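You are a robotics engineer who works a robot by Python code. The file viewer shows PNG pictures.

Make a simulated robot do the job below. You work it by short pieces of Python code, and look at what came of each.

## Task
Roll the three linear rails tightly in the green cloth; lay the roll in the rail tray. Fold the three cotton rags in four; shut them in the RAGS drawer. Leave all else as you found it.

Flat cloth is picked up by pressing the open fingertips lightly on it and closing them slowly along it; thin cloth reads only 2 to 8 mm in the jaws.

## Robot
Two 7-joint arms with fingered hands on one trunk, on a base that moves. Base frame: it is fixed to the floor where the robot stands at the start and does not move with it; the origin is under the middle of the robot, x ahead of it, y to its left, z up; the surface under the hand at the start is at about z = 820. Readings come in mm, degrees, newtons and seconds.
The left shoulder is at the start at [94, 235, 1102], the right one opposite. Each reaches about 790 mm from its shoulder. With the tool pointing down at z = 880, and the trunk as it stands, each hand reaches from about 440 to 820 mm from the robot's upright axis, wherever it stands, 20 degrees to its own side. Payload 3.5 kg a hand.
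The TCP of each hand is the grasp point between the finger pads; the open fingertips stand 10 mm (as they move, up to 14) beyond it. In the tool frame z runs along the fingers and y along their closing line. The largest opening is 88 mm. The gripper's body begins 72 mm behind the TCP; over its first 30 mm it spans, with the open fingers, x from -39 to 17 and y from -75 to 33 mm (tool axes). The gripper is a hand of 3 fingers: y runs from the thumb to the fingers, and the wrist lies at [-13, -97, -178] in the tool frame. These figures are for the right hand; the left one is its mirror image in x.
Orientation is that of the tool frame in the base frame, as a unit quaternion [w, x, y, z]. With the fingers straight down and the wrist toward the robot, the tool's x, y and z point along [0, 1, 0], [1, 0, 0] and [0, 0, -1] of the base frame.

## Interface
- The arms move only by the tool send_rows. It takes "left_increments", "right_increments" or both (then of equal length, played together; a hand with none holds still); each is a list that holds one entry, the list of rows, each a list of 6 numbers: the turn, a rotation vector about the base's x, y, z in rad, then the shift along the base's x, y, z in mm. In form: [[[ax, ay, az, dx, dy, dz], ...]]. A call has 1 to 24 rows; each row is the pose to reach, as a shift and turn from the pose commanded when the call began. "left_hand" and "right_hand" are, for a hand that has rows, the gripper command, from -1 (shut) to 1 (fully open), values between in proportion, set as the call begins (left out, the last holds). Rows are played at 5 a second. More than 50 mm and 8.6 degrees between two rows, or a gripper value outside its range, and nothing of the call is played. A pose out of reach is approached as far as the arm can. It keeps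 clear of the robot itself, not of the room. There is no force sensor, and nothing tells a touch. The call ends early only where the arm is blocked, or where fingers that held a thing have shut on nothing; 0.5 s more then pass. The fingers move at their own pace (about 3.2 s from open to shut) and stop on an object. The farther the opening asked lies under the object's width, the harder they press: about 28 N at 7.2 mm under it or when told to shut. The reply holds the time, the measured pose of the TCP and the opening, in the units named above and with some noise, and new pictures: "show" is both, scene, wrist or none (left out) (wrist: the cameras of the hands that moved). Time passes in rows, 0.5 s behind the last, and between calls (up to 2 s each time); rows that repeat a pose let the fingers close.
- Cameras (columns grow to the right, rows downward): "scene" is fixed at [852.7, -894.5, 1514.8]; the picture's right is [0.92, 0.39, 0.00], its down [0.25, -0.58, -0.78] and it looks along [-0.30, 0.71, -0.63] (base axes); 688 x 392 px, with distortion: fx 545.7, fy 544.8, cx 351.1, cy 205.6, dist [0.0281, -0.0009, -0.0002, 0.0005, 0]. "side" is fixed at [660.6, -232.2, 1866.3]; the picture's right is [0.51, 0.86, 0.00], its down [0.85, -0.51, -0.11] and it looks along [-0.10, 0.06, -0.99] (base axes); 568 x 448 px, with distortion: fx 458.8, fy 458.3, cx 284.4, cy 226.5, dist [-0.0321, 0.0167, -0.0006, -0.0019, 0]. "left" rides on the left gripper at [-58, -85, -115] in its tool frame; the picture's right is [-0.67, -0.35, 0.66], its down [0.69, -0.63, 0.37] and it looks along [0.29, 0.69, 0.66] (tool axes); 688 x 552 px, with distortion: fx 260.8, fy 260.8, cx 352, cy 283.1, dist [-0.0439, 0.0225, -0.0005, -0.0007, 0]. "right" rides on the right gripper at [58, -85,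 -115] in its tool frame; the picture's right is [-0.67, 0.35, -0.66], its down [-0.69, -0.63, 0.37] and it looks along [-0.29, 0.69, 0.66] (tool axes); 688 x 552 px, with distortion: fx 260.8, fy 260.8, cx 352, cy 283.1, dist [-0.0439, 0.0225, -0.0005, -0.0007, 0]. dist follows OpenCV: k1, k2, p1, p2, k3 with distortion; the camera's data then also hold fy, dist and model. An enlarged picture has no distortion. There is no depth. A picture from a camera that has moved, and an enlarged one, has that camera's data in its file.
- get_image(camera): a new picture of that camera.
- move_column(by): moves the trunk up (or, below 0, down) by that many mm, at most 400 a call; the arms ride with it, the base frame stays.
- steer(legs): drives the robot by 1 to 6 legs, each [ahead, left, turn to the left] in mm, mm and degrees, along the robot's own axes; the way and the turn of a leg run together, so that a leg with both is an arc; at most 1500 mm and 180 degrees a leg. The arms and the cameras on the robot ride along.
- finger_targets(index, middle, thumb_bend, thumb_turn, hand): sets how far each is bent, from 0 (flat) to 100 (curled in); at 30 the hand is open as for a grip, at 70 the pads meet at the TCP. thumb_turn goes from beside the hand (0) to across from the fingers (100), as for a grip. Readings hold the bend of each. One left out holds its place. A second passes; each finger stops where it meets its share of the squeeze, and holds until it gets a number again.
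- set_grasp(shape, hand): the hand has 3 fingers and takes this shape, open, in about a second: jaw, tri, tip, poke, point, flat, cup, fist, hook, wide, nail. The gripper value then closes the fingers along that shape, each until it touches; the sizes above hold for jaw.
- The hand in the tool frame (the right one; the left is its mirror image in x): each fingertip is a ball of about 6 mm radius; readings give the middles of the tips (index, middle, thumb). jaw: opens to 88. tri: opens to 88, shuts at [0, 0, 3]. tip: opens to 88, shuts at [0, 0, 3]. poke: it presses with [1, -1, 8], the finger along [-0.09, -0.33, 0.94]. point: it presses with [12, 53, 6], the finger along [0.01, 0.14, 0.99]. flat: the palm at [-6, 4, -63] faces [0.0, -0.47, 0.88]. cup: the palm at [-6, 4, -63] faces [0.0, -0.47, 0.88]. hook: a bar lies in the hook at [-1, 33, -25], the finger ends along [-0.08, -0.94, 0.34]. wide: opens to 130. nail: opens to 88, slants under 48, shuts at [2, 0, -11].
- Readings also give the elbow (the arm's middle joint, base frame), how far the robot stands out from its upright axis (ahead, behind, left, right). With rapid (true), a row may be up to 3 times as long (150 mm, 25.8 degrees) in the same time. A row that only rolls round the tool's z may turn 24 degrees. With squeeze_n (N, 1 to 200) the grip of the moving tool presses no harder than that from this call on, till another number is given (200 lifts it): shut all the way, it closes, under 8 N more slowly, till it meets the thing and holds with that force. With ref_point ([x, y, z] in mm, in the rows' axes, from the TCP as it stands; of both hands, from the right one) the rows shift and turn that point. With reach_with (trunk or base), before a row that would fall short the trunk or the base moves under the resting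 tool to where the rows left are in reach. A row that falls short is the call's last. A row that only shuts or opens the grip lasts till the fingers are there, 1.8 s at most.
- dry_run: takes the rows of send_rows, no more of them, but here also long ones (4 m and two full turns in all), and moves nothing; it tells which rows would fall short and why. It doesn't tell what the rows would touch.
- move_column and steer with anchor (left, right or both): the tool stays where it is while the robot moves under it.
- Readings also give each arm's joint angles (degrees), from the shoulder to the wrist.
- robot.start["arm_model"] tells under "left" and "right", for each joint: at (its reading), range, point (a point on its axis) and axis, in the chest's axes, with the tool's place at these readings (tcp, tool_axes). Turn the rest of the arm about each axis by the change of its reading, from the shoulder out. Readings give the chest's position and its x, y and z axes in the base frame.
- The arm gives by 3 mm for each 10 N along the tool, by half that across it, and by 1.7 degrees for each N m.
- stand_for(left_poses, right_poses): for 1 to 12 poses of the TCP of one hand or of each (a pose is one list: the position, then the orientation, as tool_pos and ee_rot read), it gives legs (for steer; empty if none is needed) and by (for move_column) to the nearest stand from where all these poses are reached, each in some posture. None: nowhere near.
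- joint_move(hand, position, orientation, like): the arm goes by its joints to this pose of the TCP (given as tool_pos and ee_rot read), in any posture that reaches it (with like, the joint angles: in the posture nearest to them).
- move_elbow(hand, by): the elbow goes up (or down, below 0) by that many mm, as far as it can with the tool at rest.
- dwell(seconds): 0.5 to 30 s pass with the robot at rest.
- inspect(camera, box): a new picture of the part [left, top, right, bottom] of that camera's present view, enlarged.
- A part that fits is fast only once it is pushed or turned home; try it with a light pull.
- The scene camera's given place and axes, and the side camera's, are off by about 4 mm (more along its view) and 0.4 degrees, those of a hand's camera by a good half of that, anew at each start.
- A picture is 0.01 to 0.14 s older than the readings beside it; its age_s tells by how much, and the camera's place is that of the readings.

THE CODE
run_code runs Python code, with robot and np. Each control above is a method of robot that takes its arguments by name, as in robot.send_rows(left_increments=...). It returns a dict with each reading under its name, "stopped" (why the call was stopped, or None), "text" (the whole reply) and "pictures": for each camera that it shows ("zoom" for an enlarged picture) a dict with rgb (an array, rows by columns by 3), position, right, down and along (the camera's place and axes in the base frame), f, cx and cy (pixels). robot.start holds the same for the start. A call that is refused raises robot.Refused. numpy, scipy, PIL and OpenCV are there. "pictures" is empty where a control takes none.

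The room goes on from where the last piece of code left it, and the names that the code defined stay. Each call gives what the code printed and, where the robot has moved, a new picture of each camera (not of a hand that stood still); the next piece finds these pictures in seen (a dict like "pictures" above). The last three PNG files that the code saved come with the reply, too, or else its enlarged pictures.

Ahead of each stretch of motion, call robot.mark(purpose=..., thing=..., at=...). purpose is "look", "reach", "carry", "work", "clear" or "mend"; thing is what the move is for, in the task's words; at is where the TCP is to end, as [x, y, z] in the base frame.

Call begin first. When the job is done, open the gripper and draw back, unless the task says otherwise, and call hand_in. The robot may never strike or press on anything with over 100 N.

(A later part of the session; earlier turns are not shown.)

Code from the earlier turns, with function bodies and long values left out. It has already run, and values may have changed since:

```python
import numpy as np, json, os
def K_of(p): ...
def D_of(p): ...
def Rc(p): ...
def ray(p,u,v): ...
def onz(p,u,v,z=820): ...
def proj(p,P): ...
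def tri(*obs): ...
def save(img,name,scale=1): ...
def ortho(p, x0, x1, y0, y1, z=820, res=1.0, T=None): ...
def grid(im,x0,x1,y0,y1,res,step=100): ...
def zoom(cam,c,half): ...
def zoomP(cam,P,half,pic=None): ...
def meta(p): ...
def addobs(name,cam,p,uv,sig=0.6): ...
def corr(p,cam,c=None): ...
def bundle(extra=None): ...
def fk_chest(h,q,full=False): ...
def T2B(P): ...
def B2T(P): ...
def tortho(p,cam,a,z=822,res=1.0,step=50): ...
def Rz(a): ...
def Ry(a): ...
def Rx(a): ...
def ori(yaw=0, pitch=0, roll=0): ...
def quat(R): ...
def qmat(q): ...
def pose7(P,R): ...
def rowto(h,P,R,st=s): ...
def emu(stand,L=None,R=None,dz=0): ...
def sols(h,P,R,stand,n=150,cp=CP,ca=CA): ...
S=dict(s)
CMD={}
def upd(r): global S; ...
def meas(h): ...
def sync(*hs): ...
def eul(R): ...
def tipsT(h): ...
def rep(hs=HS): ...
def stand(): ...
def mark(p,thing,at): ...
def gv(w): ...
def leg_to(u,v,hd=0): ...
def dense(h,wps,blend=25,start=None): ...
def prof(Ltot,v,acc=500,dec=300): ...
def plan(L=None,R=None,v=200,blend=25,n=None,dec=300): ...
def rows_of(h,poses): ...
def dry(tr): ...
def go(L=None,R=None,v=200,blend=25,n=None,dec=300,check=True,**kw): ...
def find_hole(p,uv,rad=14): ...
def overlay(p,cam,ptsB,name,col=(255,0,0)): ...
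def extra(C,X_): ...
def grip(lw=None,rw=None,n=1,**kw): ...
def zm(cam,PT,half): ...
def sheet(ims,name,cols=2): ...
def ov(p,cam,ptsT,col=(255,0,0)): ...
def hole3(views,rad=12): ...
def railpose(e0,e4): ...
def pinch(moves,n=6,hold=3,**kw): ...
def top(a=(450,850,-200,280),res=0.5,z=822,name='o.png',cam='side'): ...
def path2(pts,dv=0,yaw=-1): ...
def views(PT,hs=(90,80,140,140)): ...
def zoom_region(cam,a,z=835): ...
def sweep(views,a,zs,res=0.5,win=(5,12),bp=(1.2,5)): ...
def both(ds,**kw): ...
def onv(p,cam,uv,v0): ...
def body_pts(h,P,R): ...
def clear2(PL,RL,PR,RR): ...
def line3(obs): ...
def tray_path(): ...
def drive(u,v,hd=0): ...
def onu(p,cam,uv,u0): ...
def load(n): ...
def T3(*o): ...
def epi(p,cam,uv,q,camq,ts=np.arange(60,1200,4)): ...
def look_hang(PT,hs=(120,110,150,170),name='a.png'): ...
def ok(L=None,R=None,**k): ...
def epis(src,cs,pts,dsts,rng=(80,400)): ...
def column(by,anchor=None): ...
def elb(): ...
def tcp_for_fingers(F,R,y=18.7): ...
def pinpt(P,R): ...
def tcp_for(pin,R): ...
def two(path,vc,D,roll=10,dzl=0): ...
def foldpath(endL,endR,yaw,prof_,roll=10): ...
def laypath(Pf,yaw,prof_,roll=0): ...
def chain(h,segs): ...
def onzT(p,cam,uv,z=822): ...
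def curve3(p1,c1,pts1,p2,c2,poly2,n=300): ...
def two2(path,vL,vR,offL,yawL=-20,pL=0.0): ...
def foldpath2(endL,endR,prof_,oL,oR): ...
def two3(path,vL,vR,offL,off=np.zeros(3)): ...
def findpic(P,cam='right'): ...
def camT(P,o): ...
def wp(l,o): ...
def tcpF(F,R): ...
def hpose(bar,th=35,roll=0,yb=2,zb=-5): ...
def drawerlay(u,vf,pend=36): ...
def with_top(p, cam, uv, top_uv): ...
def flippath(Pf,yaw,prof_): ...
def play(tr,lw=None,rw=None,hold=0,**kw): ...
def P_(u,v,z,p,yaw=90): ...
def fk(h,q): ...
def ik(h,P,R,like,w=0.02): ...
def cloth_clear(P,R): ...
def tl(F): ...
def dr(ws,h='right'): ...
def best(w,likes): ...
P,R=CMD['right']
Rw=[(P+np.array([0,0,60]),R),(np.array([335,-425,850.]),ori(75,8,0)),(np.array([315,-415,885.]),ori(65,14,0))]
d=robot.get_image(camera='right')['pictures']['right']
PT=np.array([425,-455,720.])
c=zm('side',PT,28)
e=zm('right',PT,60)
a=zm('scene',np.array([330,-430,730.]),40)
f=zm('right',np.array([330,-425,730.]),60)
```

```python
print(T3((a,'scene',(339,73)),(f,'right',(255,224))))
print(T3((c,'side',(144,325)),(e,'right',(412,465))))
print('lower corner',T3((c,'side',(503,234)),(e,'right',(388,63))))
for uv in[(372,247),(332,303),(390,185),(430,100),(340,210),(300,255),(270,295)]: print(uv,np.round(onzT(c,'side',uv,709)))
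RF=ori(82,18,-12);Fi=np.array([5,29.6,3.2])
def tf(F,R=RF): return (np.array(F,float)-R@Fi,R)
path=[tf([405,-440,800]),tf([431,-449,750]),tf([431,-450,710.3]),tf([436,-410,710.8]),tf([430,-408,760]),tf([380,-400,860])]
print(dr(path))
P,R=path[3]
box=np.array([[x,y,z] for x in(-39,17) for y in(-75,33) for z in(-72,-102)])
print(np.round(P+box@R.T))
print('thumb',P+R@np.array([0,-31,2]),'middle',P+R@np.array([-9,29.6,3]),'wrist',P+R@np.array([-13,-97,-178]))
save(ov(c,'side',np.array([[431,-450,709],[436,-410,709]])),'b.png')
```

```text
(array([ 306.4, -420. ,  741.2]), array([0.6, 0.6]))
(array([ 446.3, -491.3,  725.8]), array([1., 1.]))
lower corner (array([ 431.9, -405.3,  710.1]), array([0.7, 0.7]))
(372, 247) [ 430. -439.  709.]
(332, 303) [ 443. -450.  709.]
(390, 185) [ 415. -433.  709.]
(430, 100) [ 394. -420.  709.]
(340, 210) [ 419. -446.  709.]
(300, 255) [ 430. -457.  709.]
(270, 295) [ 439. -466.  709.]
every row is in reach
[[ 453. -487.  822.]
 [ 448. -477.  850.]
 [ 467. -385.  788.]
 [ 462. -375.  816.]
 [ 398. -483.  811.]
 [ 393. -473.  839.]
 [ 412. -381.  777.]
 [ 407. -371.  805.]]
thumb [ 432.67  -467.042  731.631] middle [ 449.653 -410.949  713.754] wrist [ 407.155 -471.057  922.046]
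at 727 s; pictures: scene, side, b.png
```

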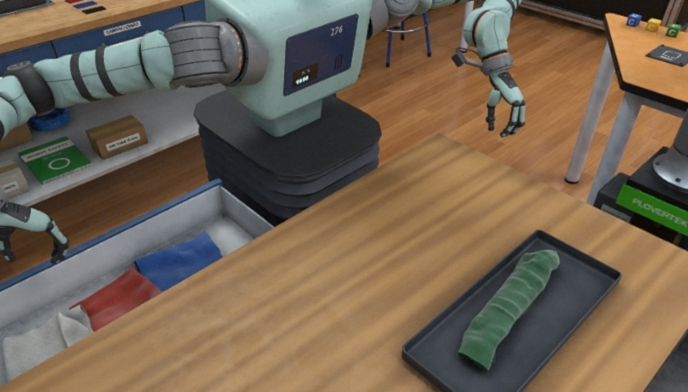

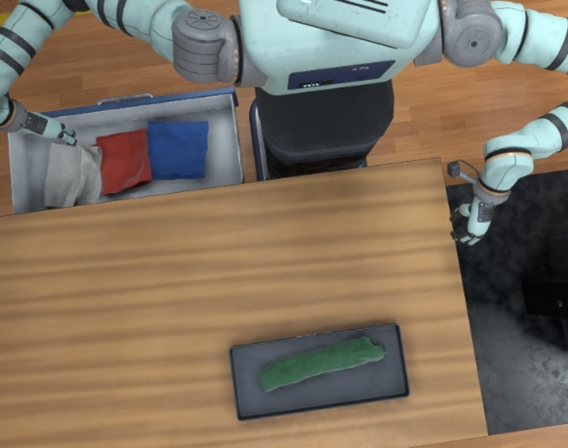

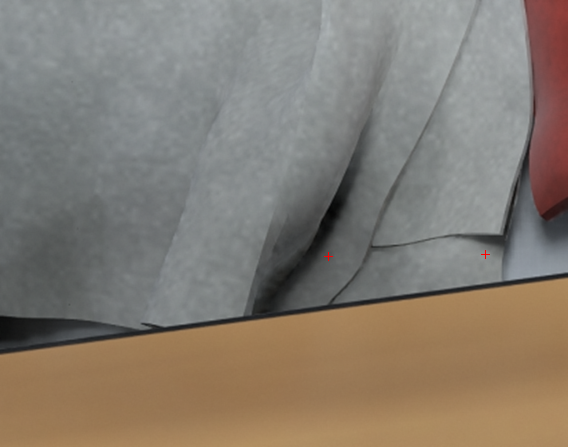

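```python
RF=ori(82,18,-15)
def tf(F,R=None):
    R=RF if R is None else R
    return (np.array(F,float)-R@Fi+np.array([0.6,2.2,0]),R)
seg=[([tf([390,-430,830]),tf([426,-446,765]),tf([428,-447,735])],dict(v=170,dec=350)),([tf([428,-448,710.3])],dict(v=40,dec=200)),([tf([432,-410,710.8])],dict(v=35,dec=200))]
tr={'right':chain('right',seg)};assert dry(tr)
mark('work','grey rag',tr['right'][-1][0])
play(tr);print(tipsT('right'));elb()
PT=np.array([385,-450,715.])
a=zm('scene',PT+np.array([-20,20,20]),70);c=zm('side',PT,50);d=robot.get_image(camera='right')['pictures']['right'];e=zm('right',np.array([410,-440,715.]),170)
sheet([a,c,d,e],'a.png')
```

```text
dry(20 rows): every row is in reach
right joints allow a turn about the tool's z of: [350.0, -230.0]
R t=731.8 [ 432.7 -436.2  723.9] ypr [ 82.2  17.5 -14.8] dev [-0.1 -1.3 -0.2] w 46.9 bend [48.0, 48.0, 50.0, 100.0] q [ -12   40   52   86  113 -127  -84]
[[ 432.921 -408.886  709.512]
 [ 446.11  -409.682  714.37 ]
 [ 429.319 -466.668  731.587]]
elbows [[410.0, 714.0, 1113.0], [203.0, -256.0, 892.0]]
at 732 s; pictures: scene, right, side, a.png
```

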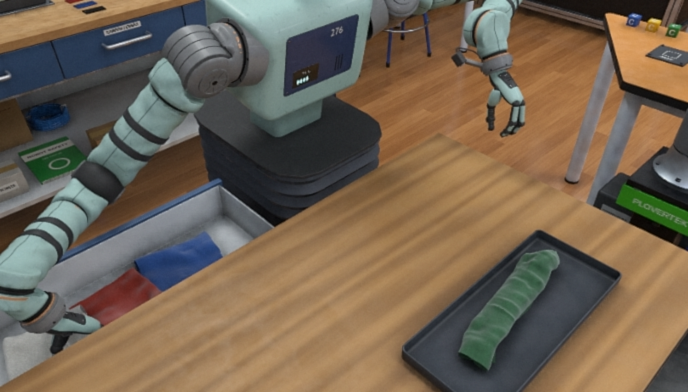

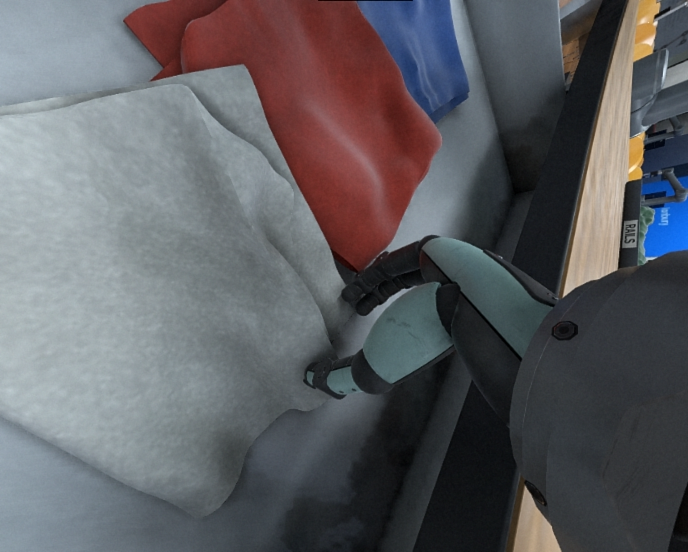

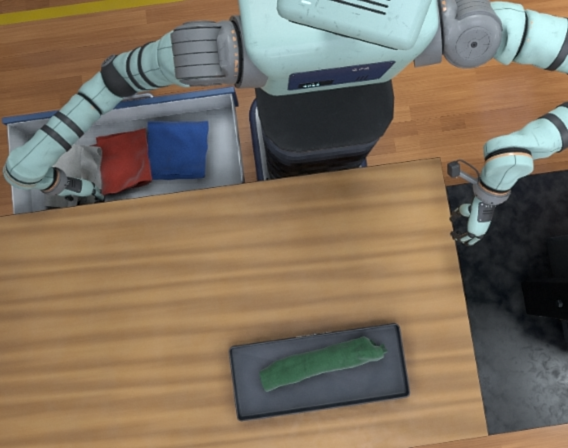

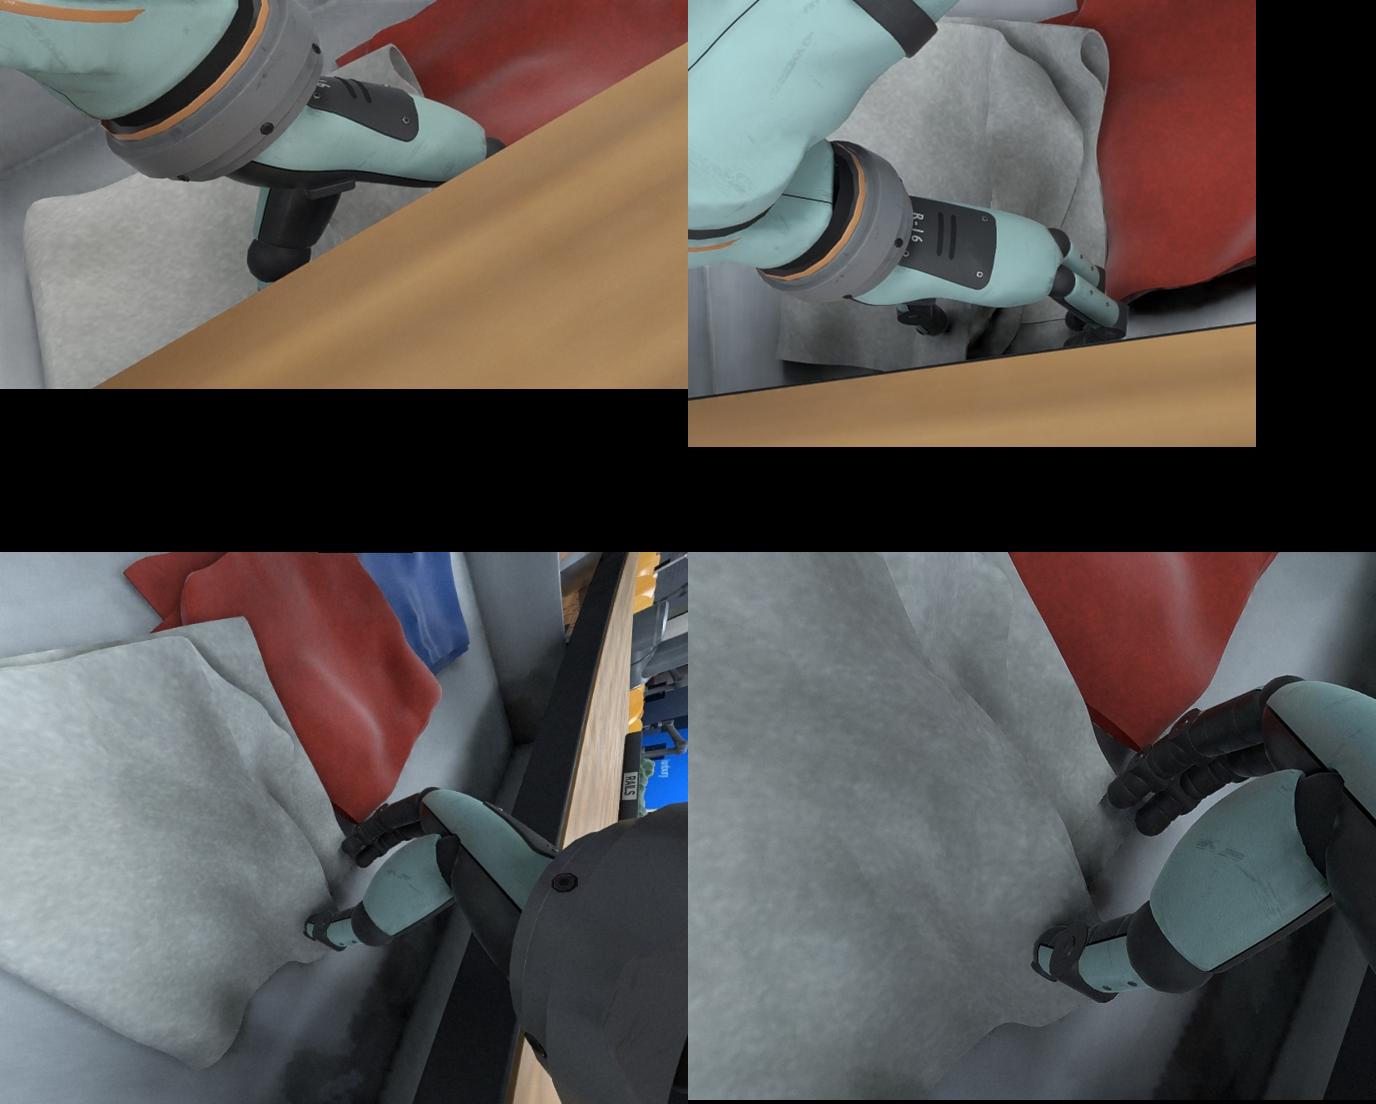

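```python
c=zm('side',np.array([425,-445,712.]),25);e=zm('right',np.array([430,-435,708.]),70)
sheet([c,e],'a.png')
for uv in [(1022-688,320),(1005-688,352)]: pass
print(S['right_fingertips'])
```

```text
[[4.8, 30.2, 4.5], [-9.2, 29.7, 3.1], [-0.3, -31.5, 2.0]]
at 732 s; pictures: a.png
```

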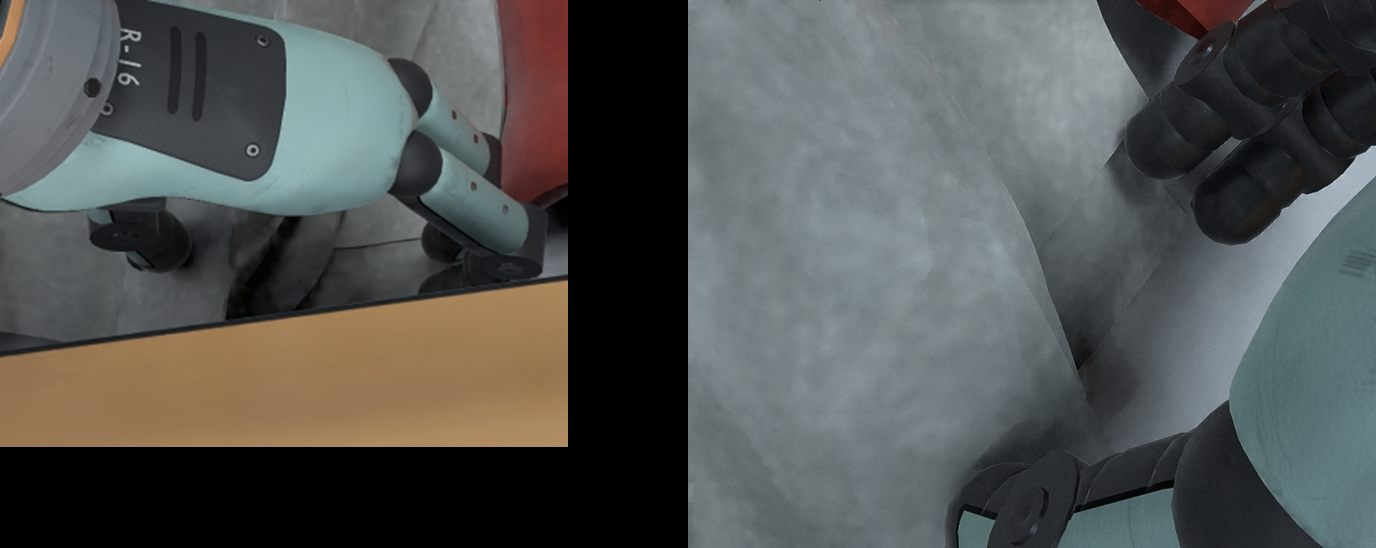

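```python
Fi=np.array([5,45.3,2.6])
P,R=CMD['right']
Rw=[(P+np.array([0,-4,26]),R),tf([429,-440,742]),tf([428,-448,724])]
assert ok(R=Rw,v=70) and 'every row' in dr(Rw+[tf([428,-448,704]),tf([432,-410,704])])
go(R=Rw,v=70,blend=12,rw=80,n=8)
Fi=np.array(S['right_fingertips'][0]);print(Fi)
go(R=[tf([428,-448,707.3])],v=40,dec=200)
z=707.3
for k in range(3):
    P,R=meas('right');dz=P[2]-CMD['right'][0][2];ft=np.array(S['right_fingertips'][0])
    print('z',z,'give',round(dz,1),'tip',ft,np.round(tipsT('right')[0],1))
    if dz+max(0,Fi[2]-ft[2]-0.7)>0.7: break
    z-=1.3;play({'right':[tf([428,-448,z])]})
c=zm('side',np.array([425,-445,712.]),25);e=zm('right',np.array([430,-450,708.]),90)
sheet([c,e],'a.png')
```

```text
dry(8 rows): every row is in reach
right joints allow a turn about the tool's z of: [340.0, -360.0]
R t=733.9 [ 426.7 -490.1  741.2] ypr [ 82.2  17.4 -14.9] dev [-0.2 -2.3 -0.4] w 80.8 bend [34.0, 34.0, 33.0, 98.0] q [  -9   48   54   71  114 -130  -90]
[ 4.  43.7  4. ]
dry(3 rows): every row is in reach
right joints allow a turn about the tool's z of: [340.0, -360.0]
R t=735.0 [ 425.  -487.6  725.2] ypr [ 82.2  17.4 -14.9] dev [-0.8 -1.7 -0.3] w 80.8 bend [34.0, 34.0, 33.0, 98.0] q [  -8   46   54   70  111 -128  -93]
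z 707.3 give -0.3 tip [ 4.  43.7  4. ] [ 427.7 -447.4  707.4]
right joints allow a turn about the tool's z of: [340.0, -360.0]
R t=735.7 [ 425.  -487.3  724.5] ypr [ 82.2  17.3 -14.9] dev [-0.9 -1.4  0.3] w 80.8 bend [34.0, 34.0, 33.0, 98.0] q [  -8   46   54   70  111 -128  -93]
z 706.0 give 0.3 tip [ 4.  43.7  4. ] [ 427.6 -447.   706.8]
right joints allow a turn about the tool's z of: [340.0, -360.0]
R t=736.4 [ 425.8 -487.5  723.7] ypr [ 82.2  17.2 -14.9] dev [-0.  -1.6  0.8] w 77.0 bend [31.0, 34.0, 33.0, 98.0] q [  -8   46   54   69  111 -128  -93]
z 704.7 give 0.8 tip [ 5.7 50.8 -0.5] [ 426.7 -438.9  707.7]
at 736 s; pictures: scene, right, side, a.png
```

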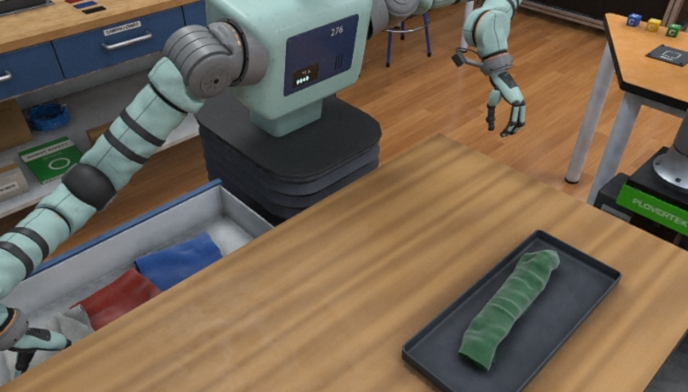

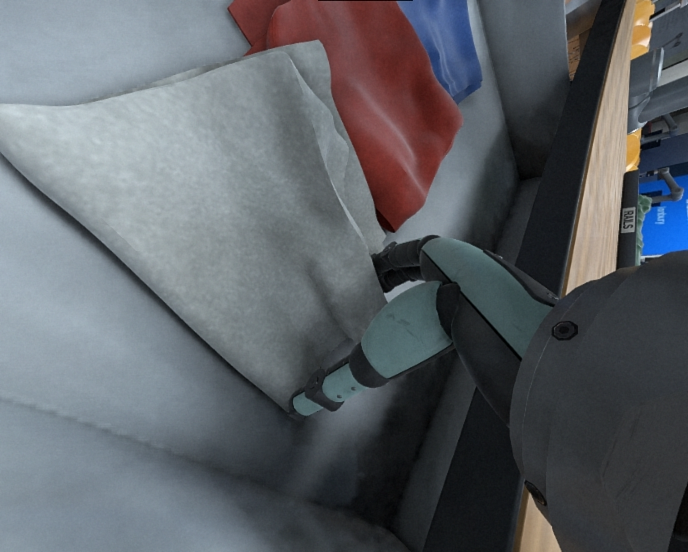

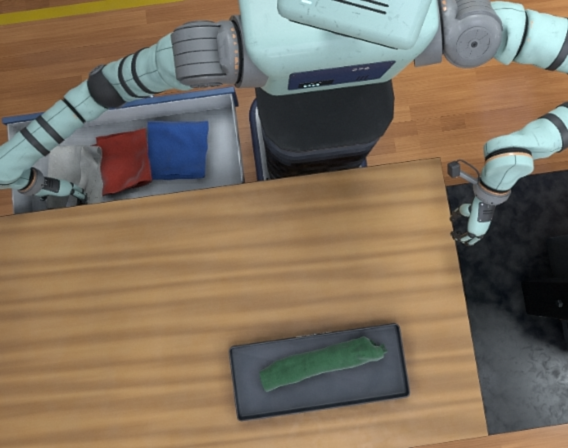

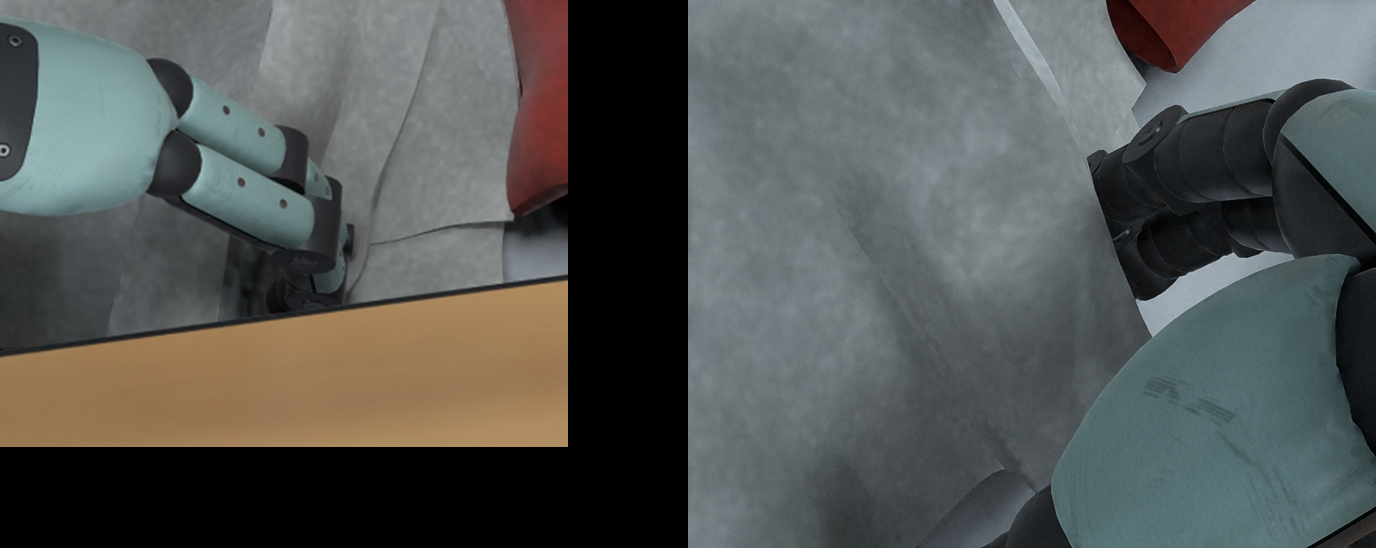

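```python
go(R=[tf([431,-416,705.3])],v=35,dec=200);print(tipsT('right'),S['right_fingertips'])
PT=np.array([385,-450,715.])
a=zm('scene',PT+np.array([-20,20,20]),70);c=zm('side',PT,45);d=robot.get_image(camera='right')['pictures']['right'];e=zm('right',np.array([410,-440,715.]),170)
sheet([a,c,d,e],'a.png')
```

```text
dry(6 rows): every row is in reach
right joints allow a turn about the tool's z of: [350.0, -280.0]
R t=738.1 [ 428.7 -455.6  724.5] ypr [ 82.2  17.3 -14.9] dev [-0.1 -1.8  1. ] w 80.5 bend [33.0, 34.0, 33.0, 98.0] q [ -11   42   53   80  112 -128  -87]
[[ 430.237 -415.727  706.78 ]
 [ 445.333 -413.426  710.922]
 [ 422.574 -500.373  737.837]] [[5.1, 43.2, 3.9], [-10.4, 46.1, 2.6], [0.2, -47.1, 0.7]]
at 738 s; pictures: scene, right, side, a.png
```

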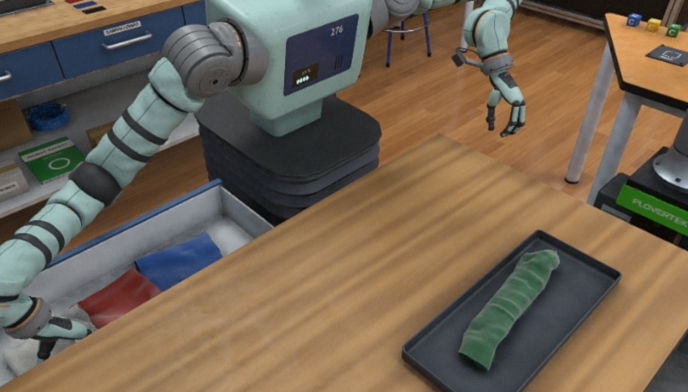

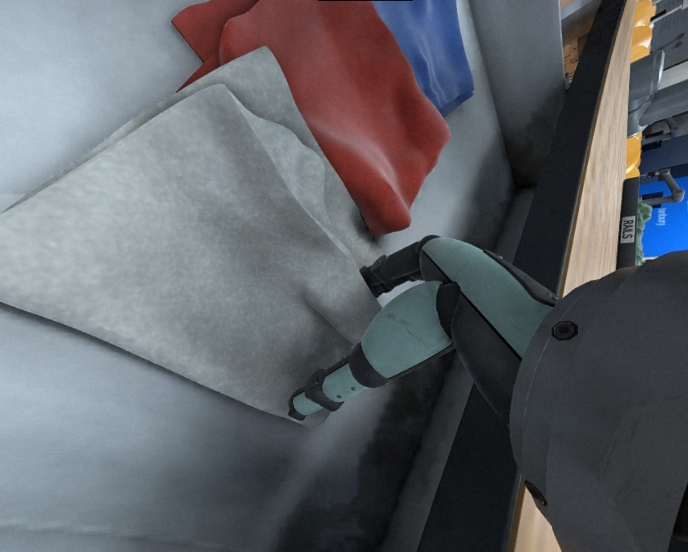

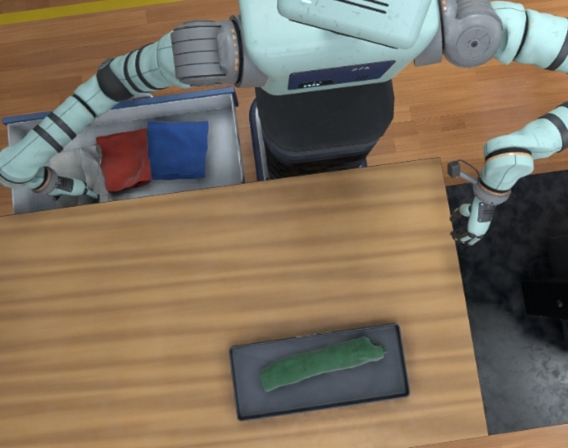

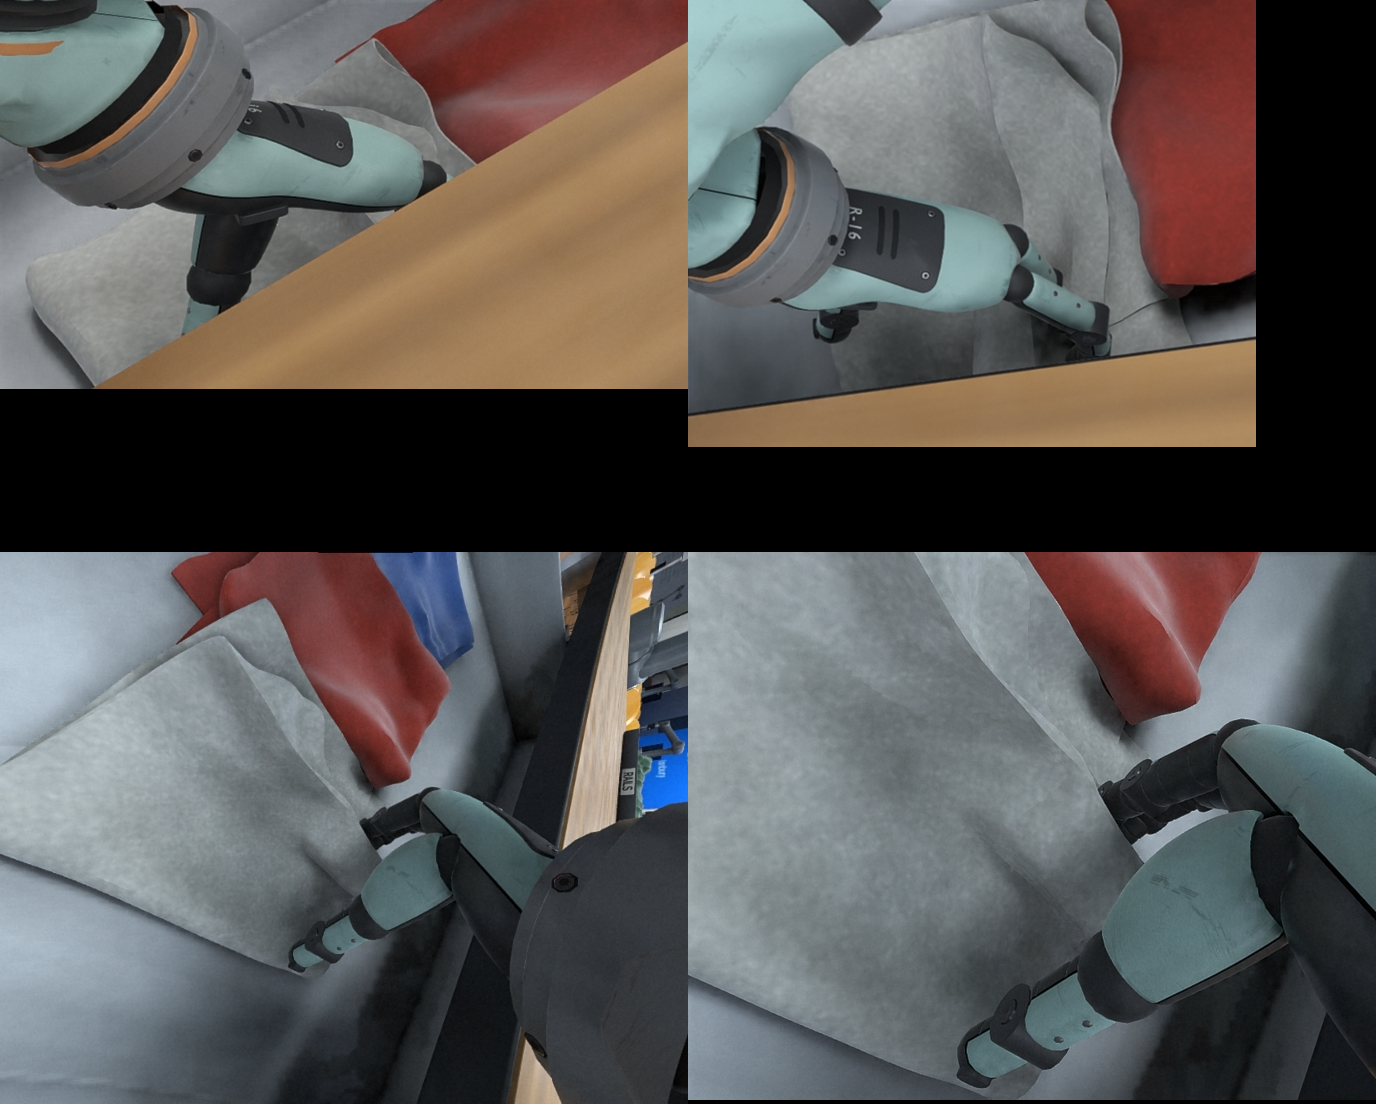

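```python
P,R=CMD['right']
Rw=[(P+np.array([-6,-3,45]),R),(np.array([370,-450,850.]),ori(80,16,-10)),(np.array([335,-455,880.]),ori(80,16,-6))]
assert ok(R=Rw,v=140)
mark('clear','grey rag',[335,-455,880])
go(R=Rw,v=140);elb()
PT=np.array([365,-430,715.])
a=zm('scene',PT+np.array([0,20,20]),70);c=zm('side',PT,55);d=robot.get_image(camera='right')['pictures']['right'];e=zm('right',np.array([370,-430,715.]),110)
sheet([a,c,d,e],'a.png')
im=top((200,500,-640,-200),0.6,z=715,name='t.png')
```

```text
dry(9 rows): every row is in reach
right joints allow a turn about the tool's z of: [340.0, -140.0]
R t=740.3 [ 334.9 -456.9  879.7] ypr [80.1 15.5 -5.9] dev [-0.1 -1.9 -0.3] w 78.8 bend [34.0, 34.0, 33.0, 98.0] q [ -44   57   64   90  148 -134  -68]
elbows [[410.0, 714.0, 1113.0], [121.0, -297.0, 1037.0]]
at 740 s; pictures: scene, right, side, a.png, t.png
```

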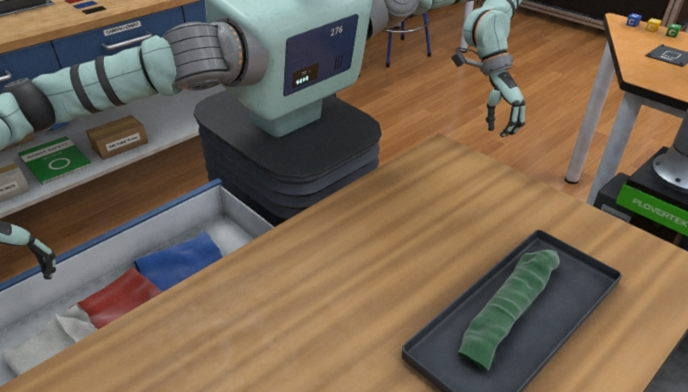

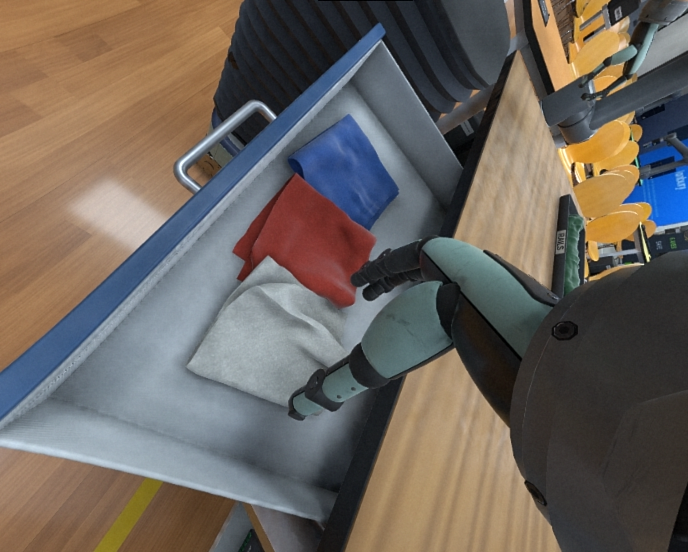

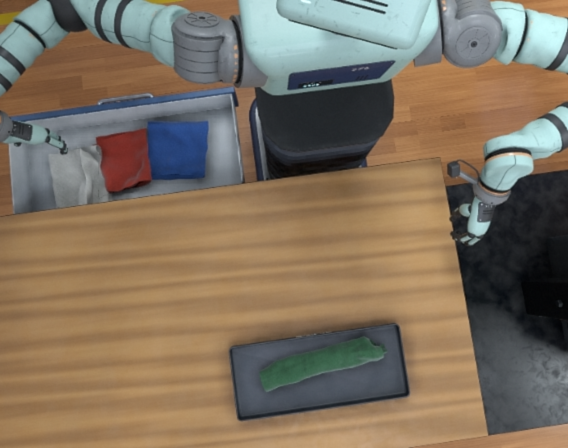

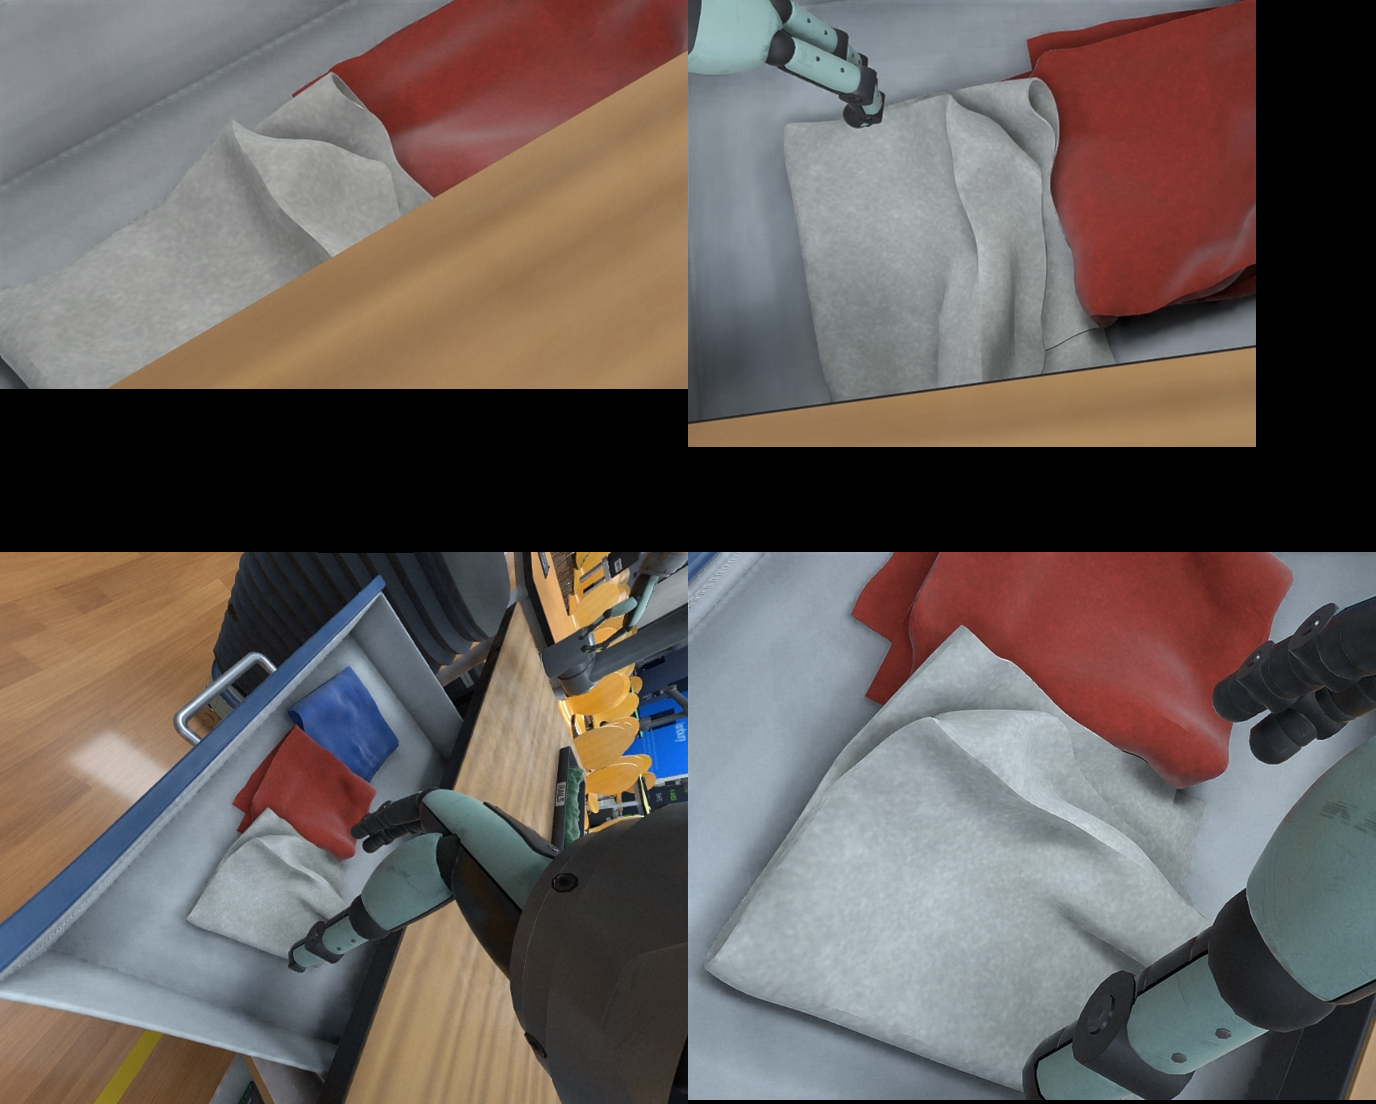

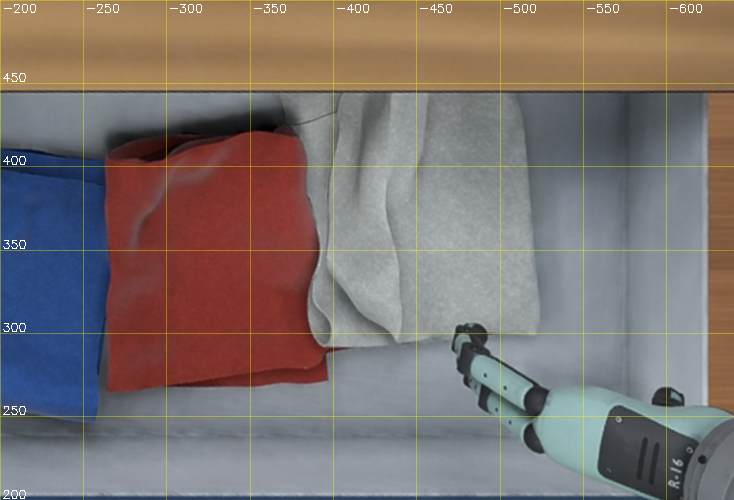

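```python
print('crest');K=curve3(c,'side',[(259,97),(262,150),(270,203),(289,240),(292,280),(292,330),(293,378)],e,'right',[(245,168),(280,198),(310,222),(340,245),(370,260),(410,277),(445,298),(480,332),(520,372),(560,410)])
print('shoulder');K2=curve3(c,'side',[(262,275),(255,310),(252,350),(252,383)],e,'right',[(320,315),(350,330),(380,348),(420,372),(460,400),(500,425)])
print('lower corners',T3((c,'side',(410,328)),(e,'right',(487,238))))
for uv in[(355,180),(358,260),(354,320),(358,350),(352,372),(425,362)]: print(uv,np.round(onzT(c,'side',uv,706)))
print(np.round(onzT(e,'right',(513,251),703)))
c2=zm('side',np.array([415,-425,715.]),25);e2=zm('right',np.array([420,-420,715.]),50);sheet([c2,e2],'a.png')
```

```text
crest
   (259, 97) [245. 168.] [ 307.4 -427.2  744.3] 0.6
   (262, 150) [300. 214.] [ 332.9 -428.9  741.4] 0.1
   (270, 203) [357. 253.] [ 359.5 -428.2  739.2] 0.0
   (289, 240) [389. 268.] [ 377.3 -423.6  731.7] 0.0
   (292, 280) [438. 294.] [ 398.9 -422.   736.5] 0.0
   (292, 330) [478. 330.] [ 423.6 -424.5  735.7] 0.0
   (293, 378) [512. 364.] [ 447.2 -427.1  733.4] 0.1
shoulder
   (262, 275) [354. 332.] [ 387.3 -447.4  710.4] 0.0
   (255, 310) [402. 361.] [ 407.3 -448.4  720.2] 0.0
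   (252, 350) [444. 389.] [ 428.4 -449.5  724.9] 0.1
   (252, 383) [477. 410.] [ 445.5 -450.   727.3] 0.0
lower corners (array([ 423.7, -378. ,  705.3]), array([0.4, 0.4]))
(355, 180) [ 344. -398.  706.]
(358, 260) [ 385. -400.  706.]
(354, 320) [ 416. -405.  706.]
(358, 350) [ 431. -405.  706.]
(352, 372) [ 442. -409.  706.]
(425, 362) [ 442. -372.  706.]
[ 441. -374.  703.]
at 740 s; pictures: a.png
```

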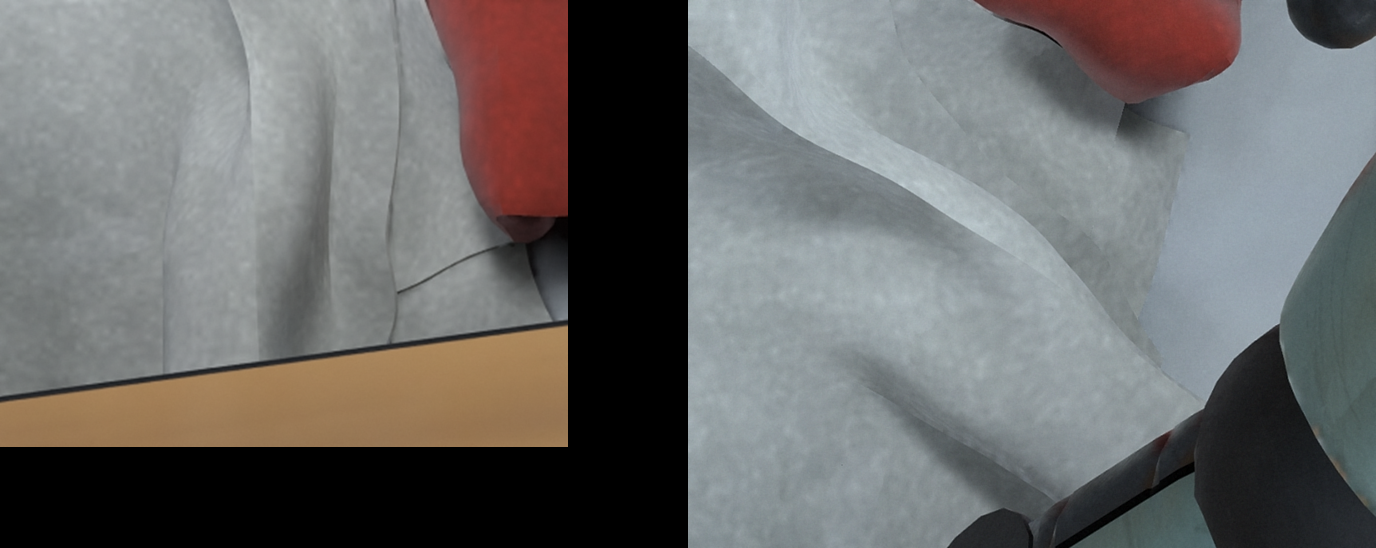

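```python
RP=ori(90,0,-10)
P1=np.array([421+0.5,-433+2.0,719.0])
seg=[([(np.array([395,-440,810.]),ori(86,6,-10)),(P1+np.array([-4,0,40]),RP)],dict(v=150,dec=350)),([(P1,RP)],dict(v=60,dec=200))]
RQ=ori(99,-8,-10)
mv=[(P1+np.array([-4,10,16]),ori(93,-4,-10)),(P1+np.array([-14,34,18]),RQ),(P1+np.array([-15,32,7]),RQ)]
print(dr([w for s_,_ in seg for w in s_]+mv))
tr={'right':chain('right',seg)};assert dry(tr)
mark('reach','grey rag',P1)
play(tr,rw=46);print(tipsT('right'))
e0=zm('right',np.array([420,-430,720.]),150)
grip(rw=0,n=9);print(S['right_fingertips'])
PT=np.array([395,-430,715.])
c=zm('side',PT,45);e=zm('right',np.array([420,-430,720.]),150)
sheet([e0,c,e],'a.png')
```

```text
every row is in reach
dry(12 rows): every row is in reach
right joints allow a turn about the tool's z of: [330.0, -110.0]
R t=743.0 [ 421.  -432.4  718.2] ypr [ 89.7  -0.5 -10.1] dev [-0.5 -1.4 -0.8] w 45.5 bend [49.0, 49.0, 50.0, 100.0] q [ -10   52   41   62  138 -139  -86]
[[ 416.777 -403.946  714.25 ]
 [ 430.614 -403.734  716.407]
 [ 420.875 -461.685  715.897]]
right joints allow a turn about the tool's z of: [330.0, -110.0]
R t=747.0 [ 420.9 -432.3  718.6] ypr [ 89.7  -0.5 -10.1] dev [-0.6 -1.3 -0.4] w 0.0 bend [70.0, 71.0, 67.0, 100.0] q [ -10   53   41   62  138 -139  -86]
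[[6.1, 1.9, 3.6], [-9.5, 0.9, 4.2], [0.7, -12.3, 2.6]]
at 747 s; pictures: scene, right, side, a.png
```

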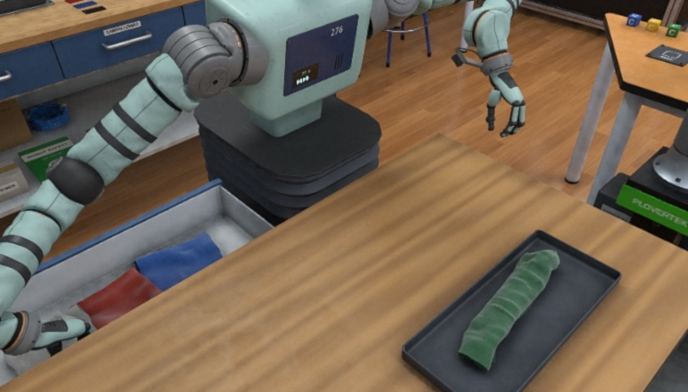

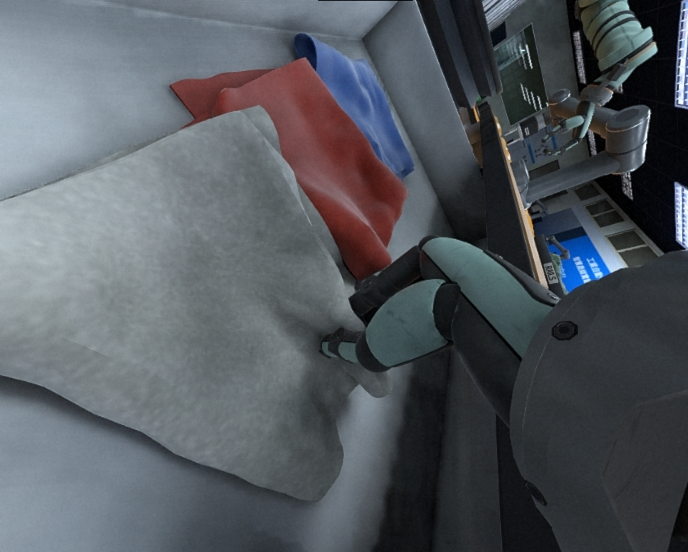

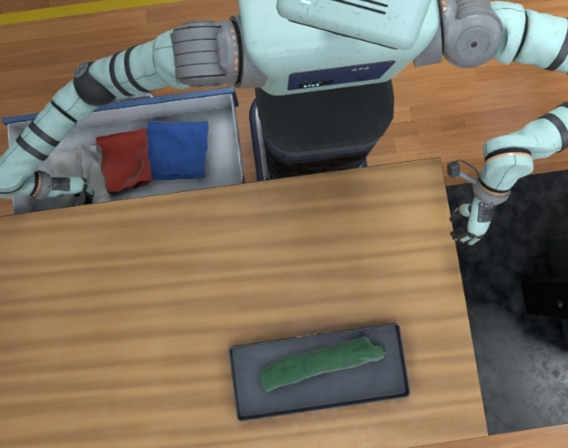

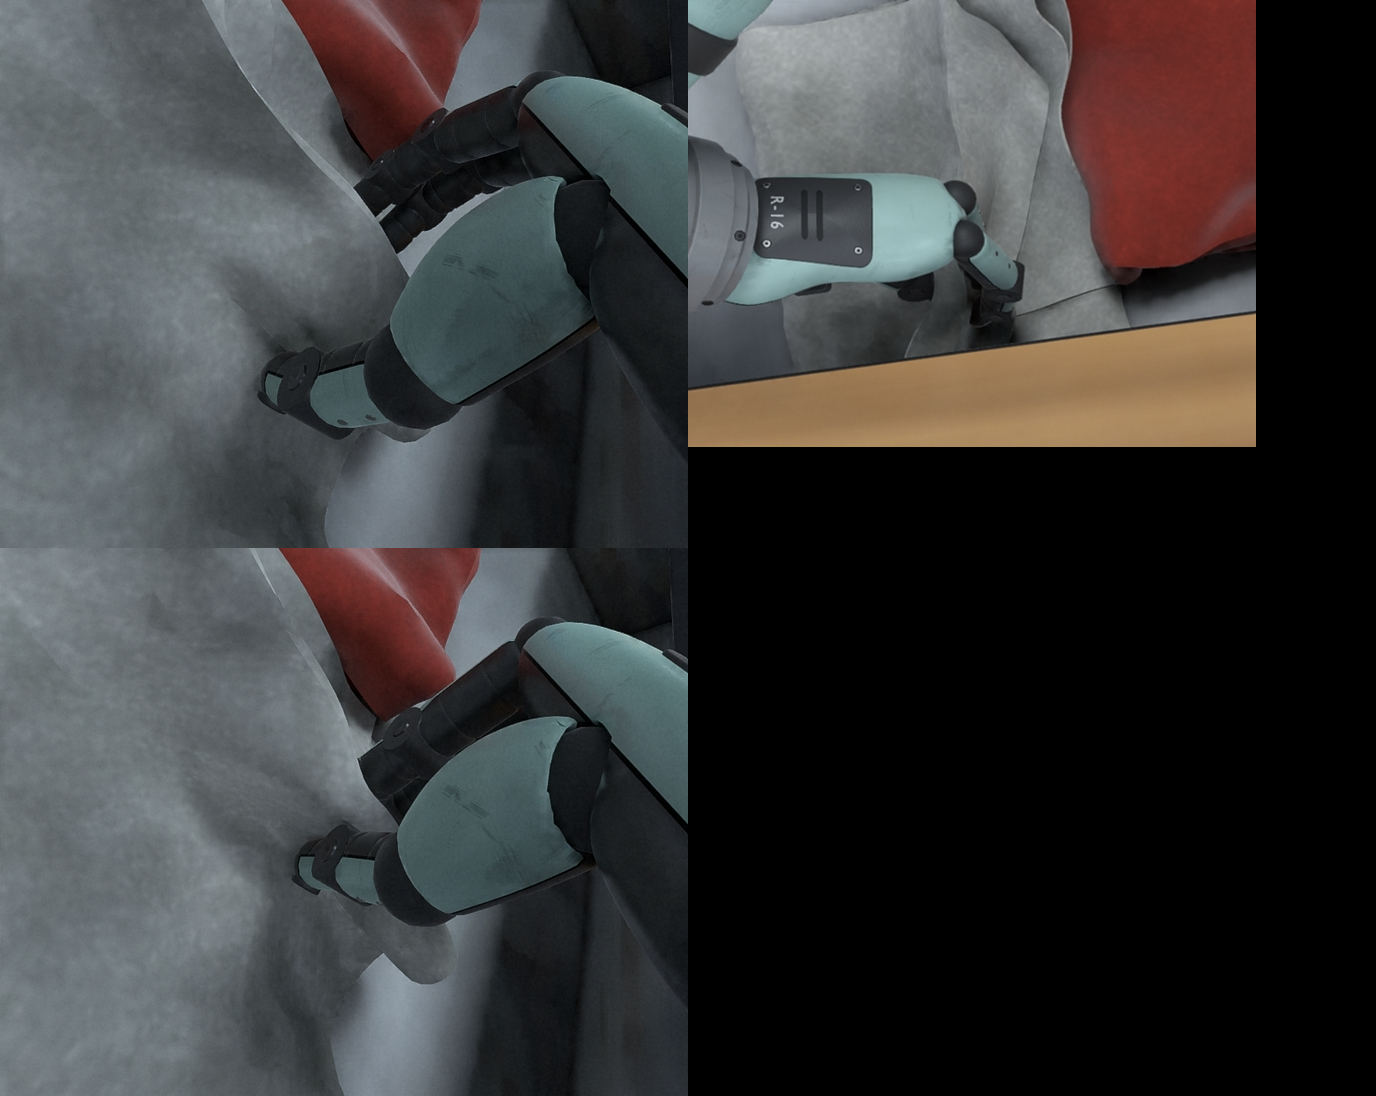

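```python
mv=[(P1+np.array([-3,8,18]),ori(92,-3,-10)),(P1+np.array([-12,40,20]),RQ),(P1+np.array([-14,39,10]),RQ)]
mark('work','grey rag',mv[-1][0])
go(R=mv,v=50,dec=200,blend=10);print(S['right_fingertips'])
PT=np.array([385,-420,715.])
a=zm('scene',PT+np.array([-20,20,20]),70);c=zm('side',PT,50);d=robot.get_image(camera='right')['pictures']['right'];e=zm('right',np.array([410,-410,715.]),170)
sheet([a,c,d,e],'a.png')
```

```text
dry(9 rows): every row is in reach
right joints allow a turn about the tool's z of: [230.0, -110.0]
R t=749.1 [ 406.7 -393.5  728.2] ypr [ 98.9  -8.6 -10.1] dev [-0.8 -1.5 -0.8] w 0.0 bend [70.0, 71.0, 67.0, 100.0] q [ -16   57   31   65  155 -142  -86]
[[6.1, 1.9, 3.6], [-9.5, 0.9, 4.2], [0.7, -12.3, 2.6]]
at 749 s; pictures: scene, right, side, a.png
```

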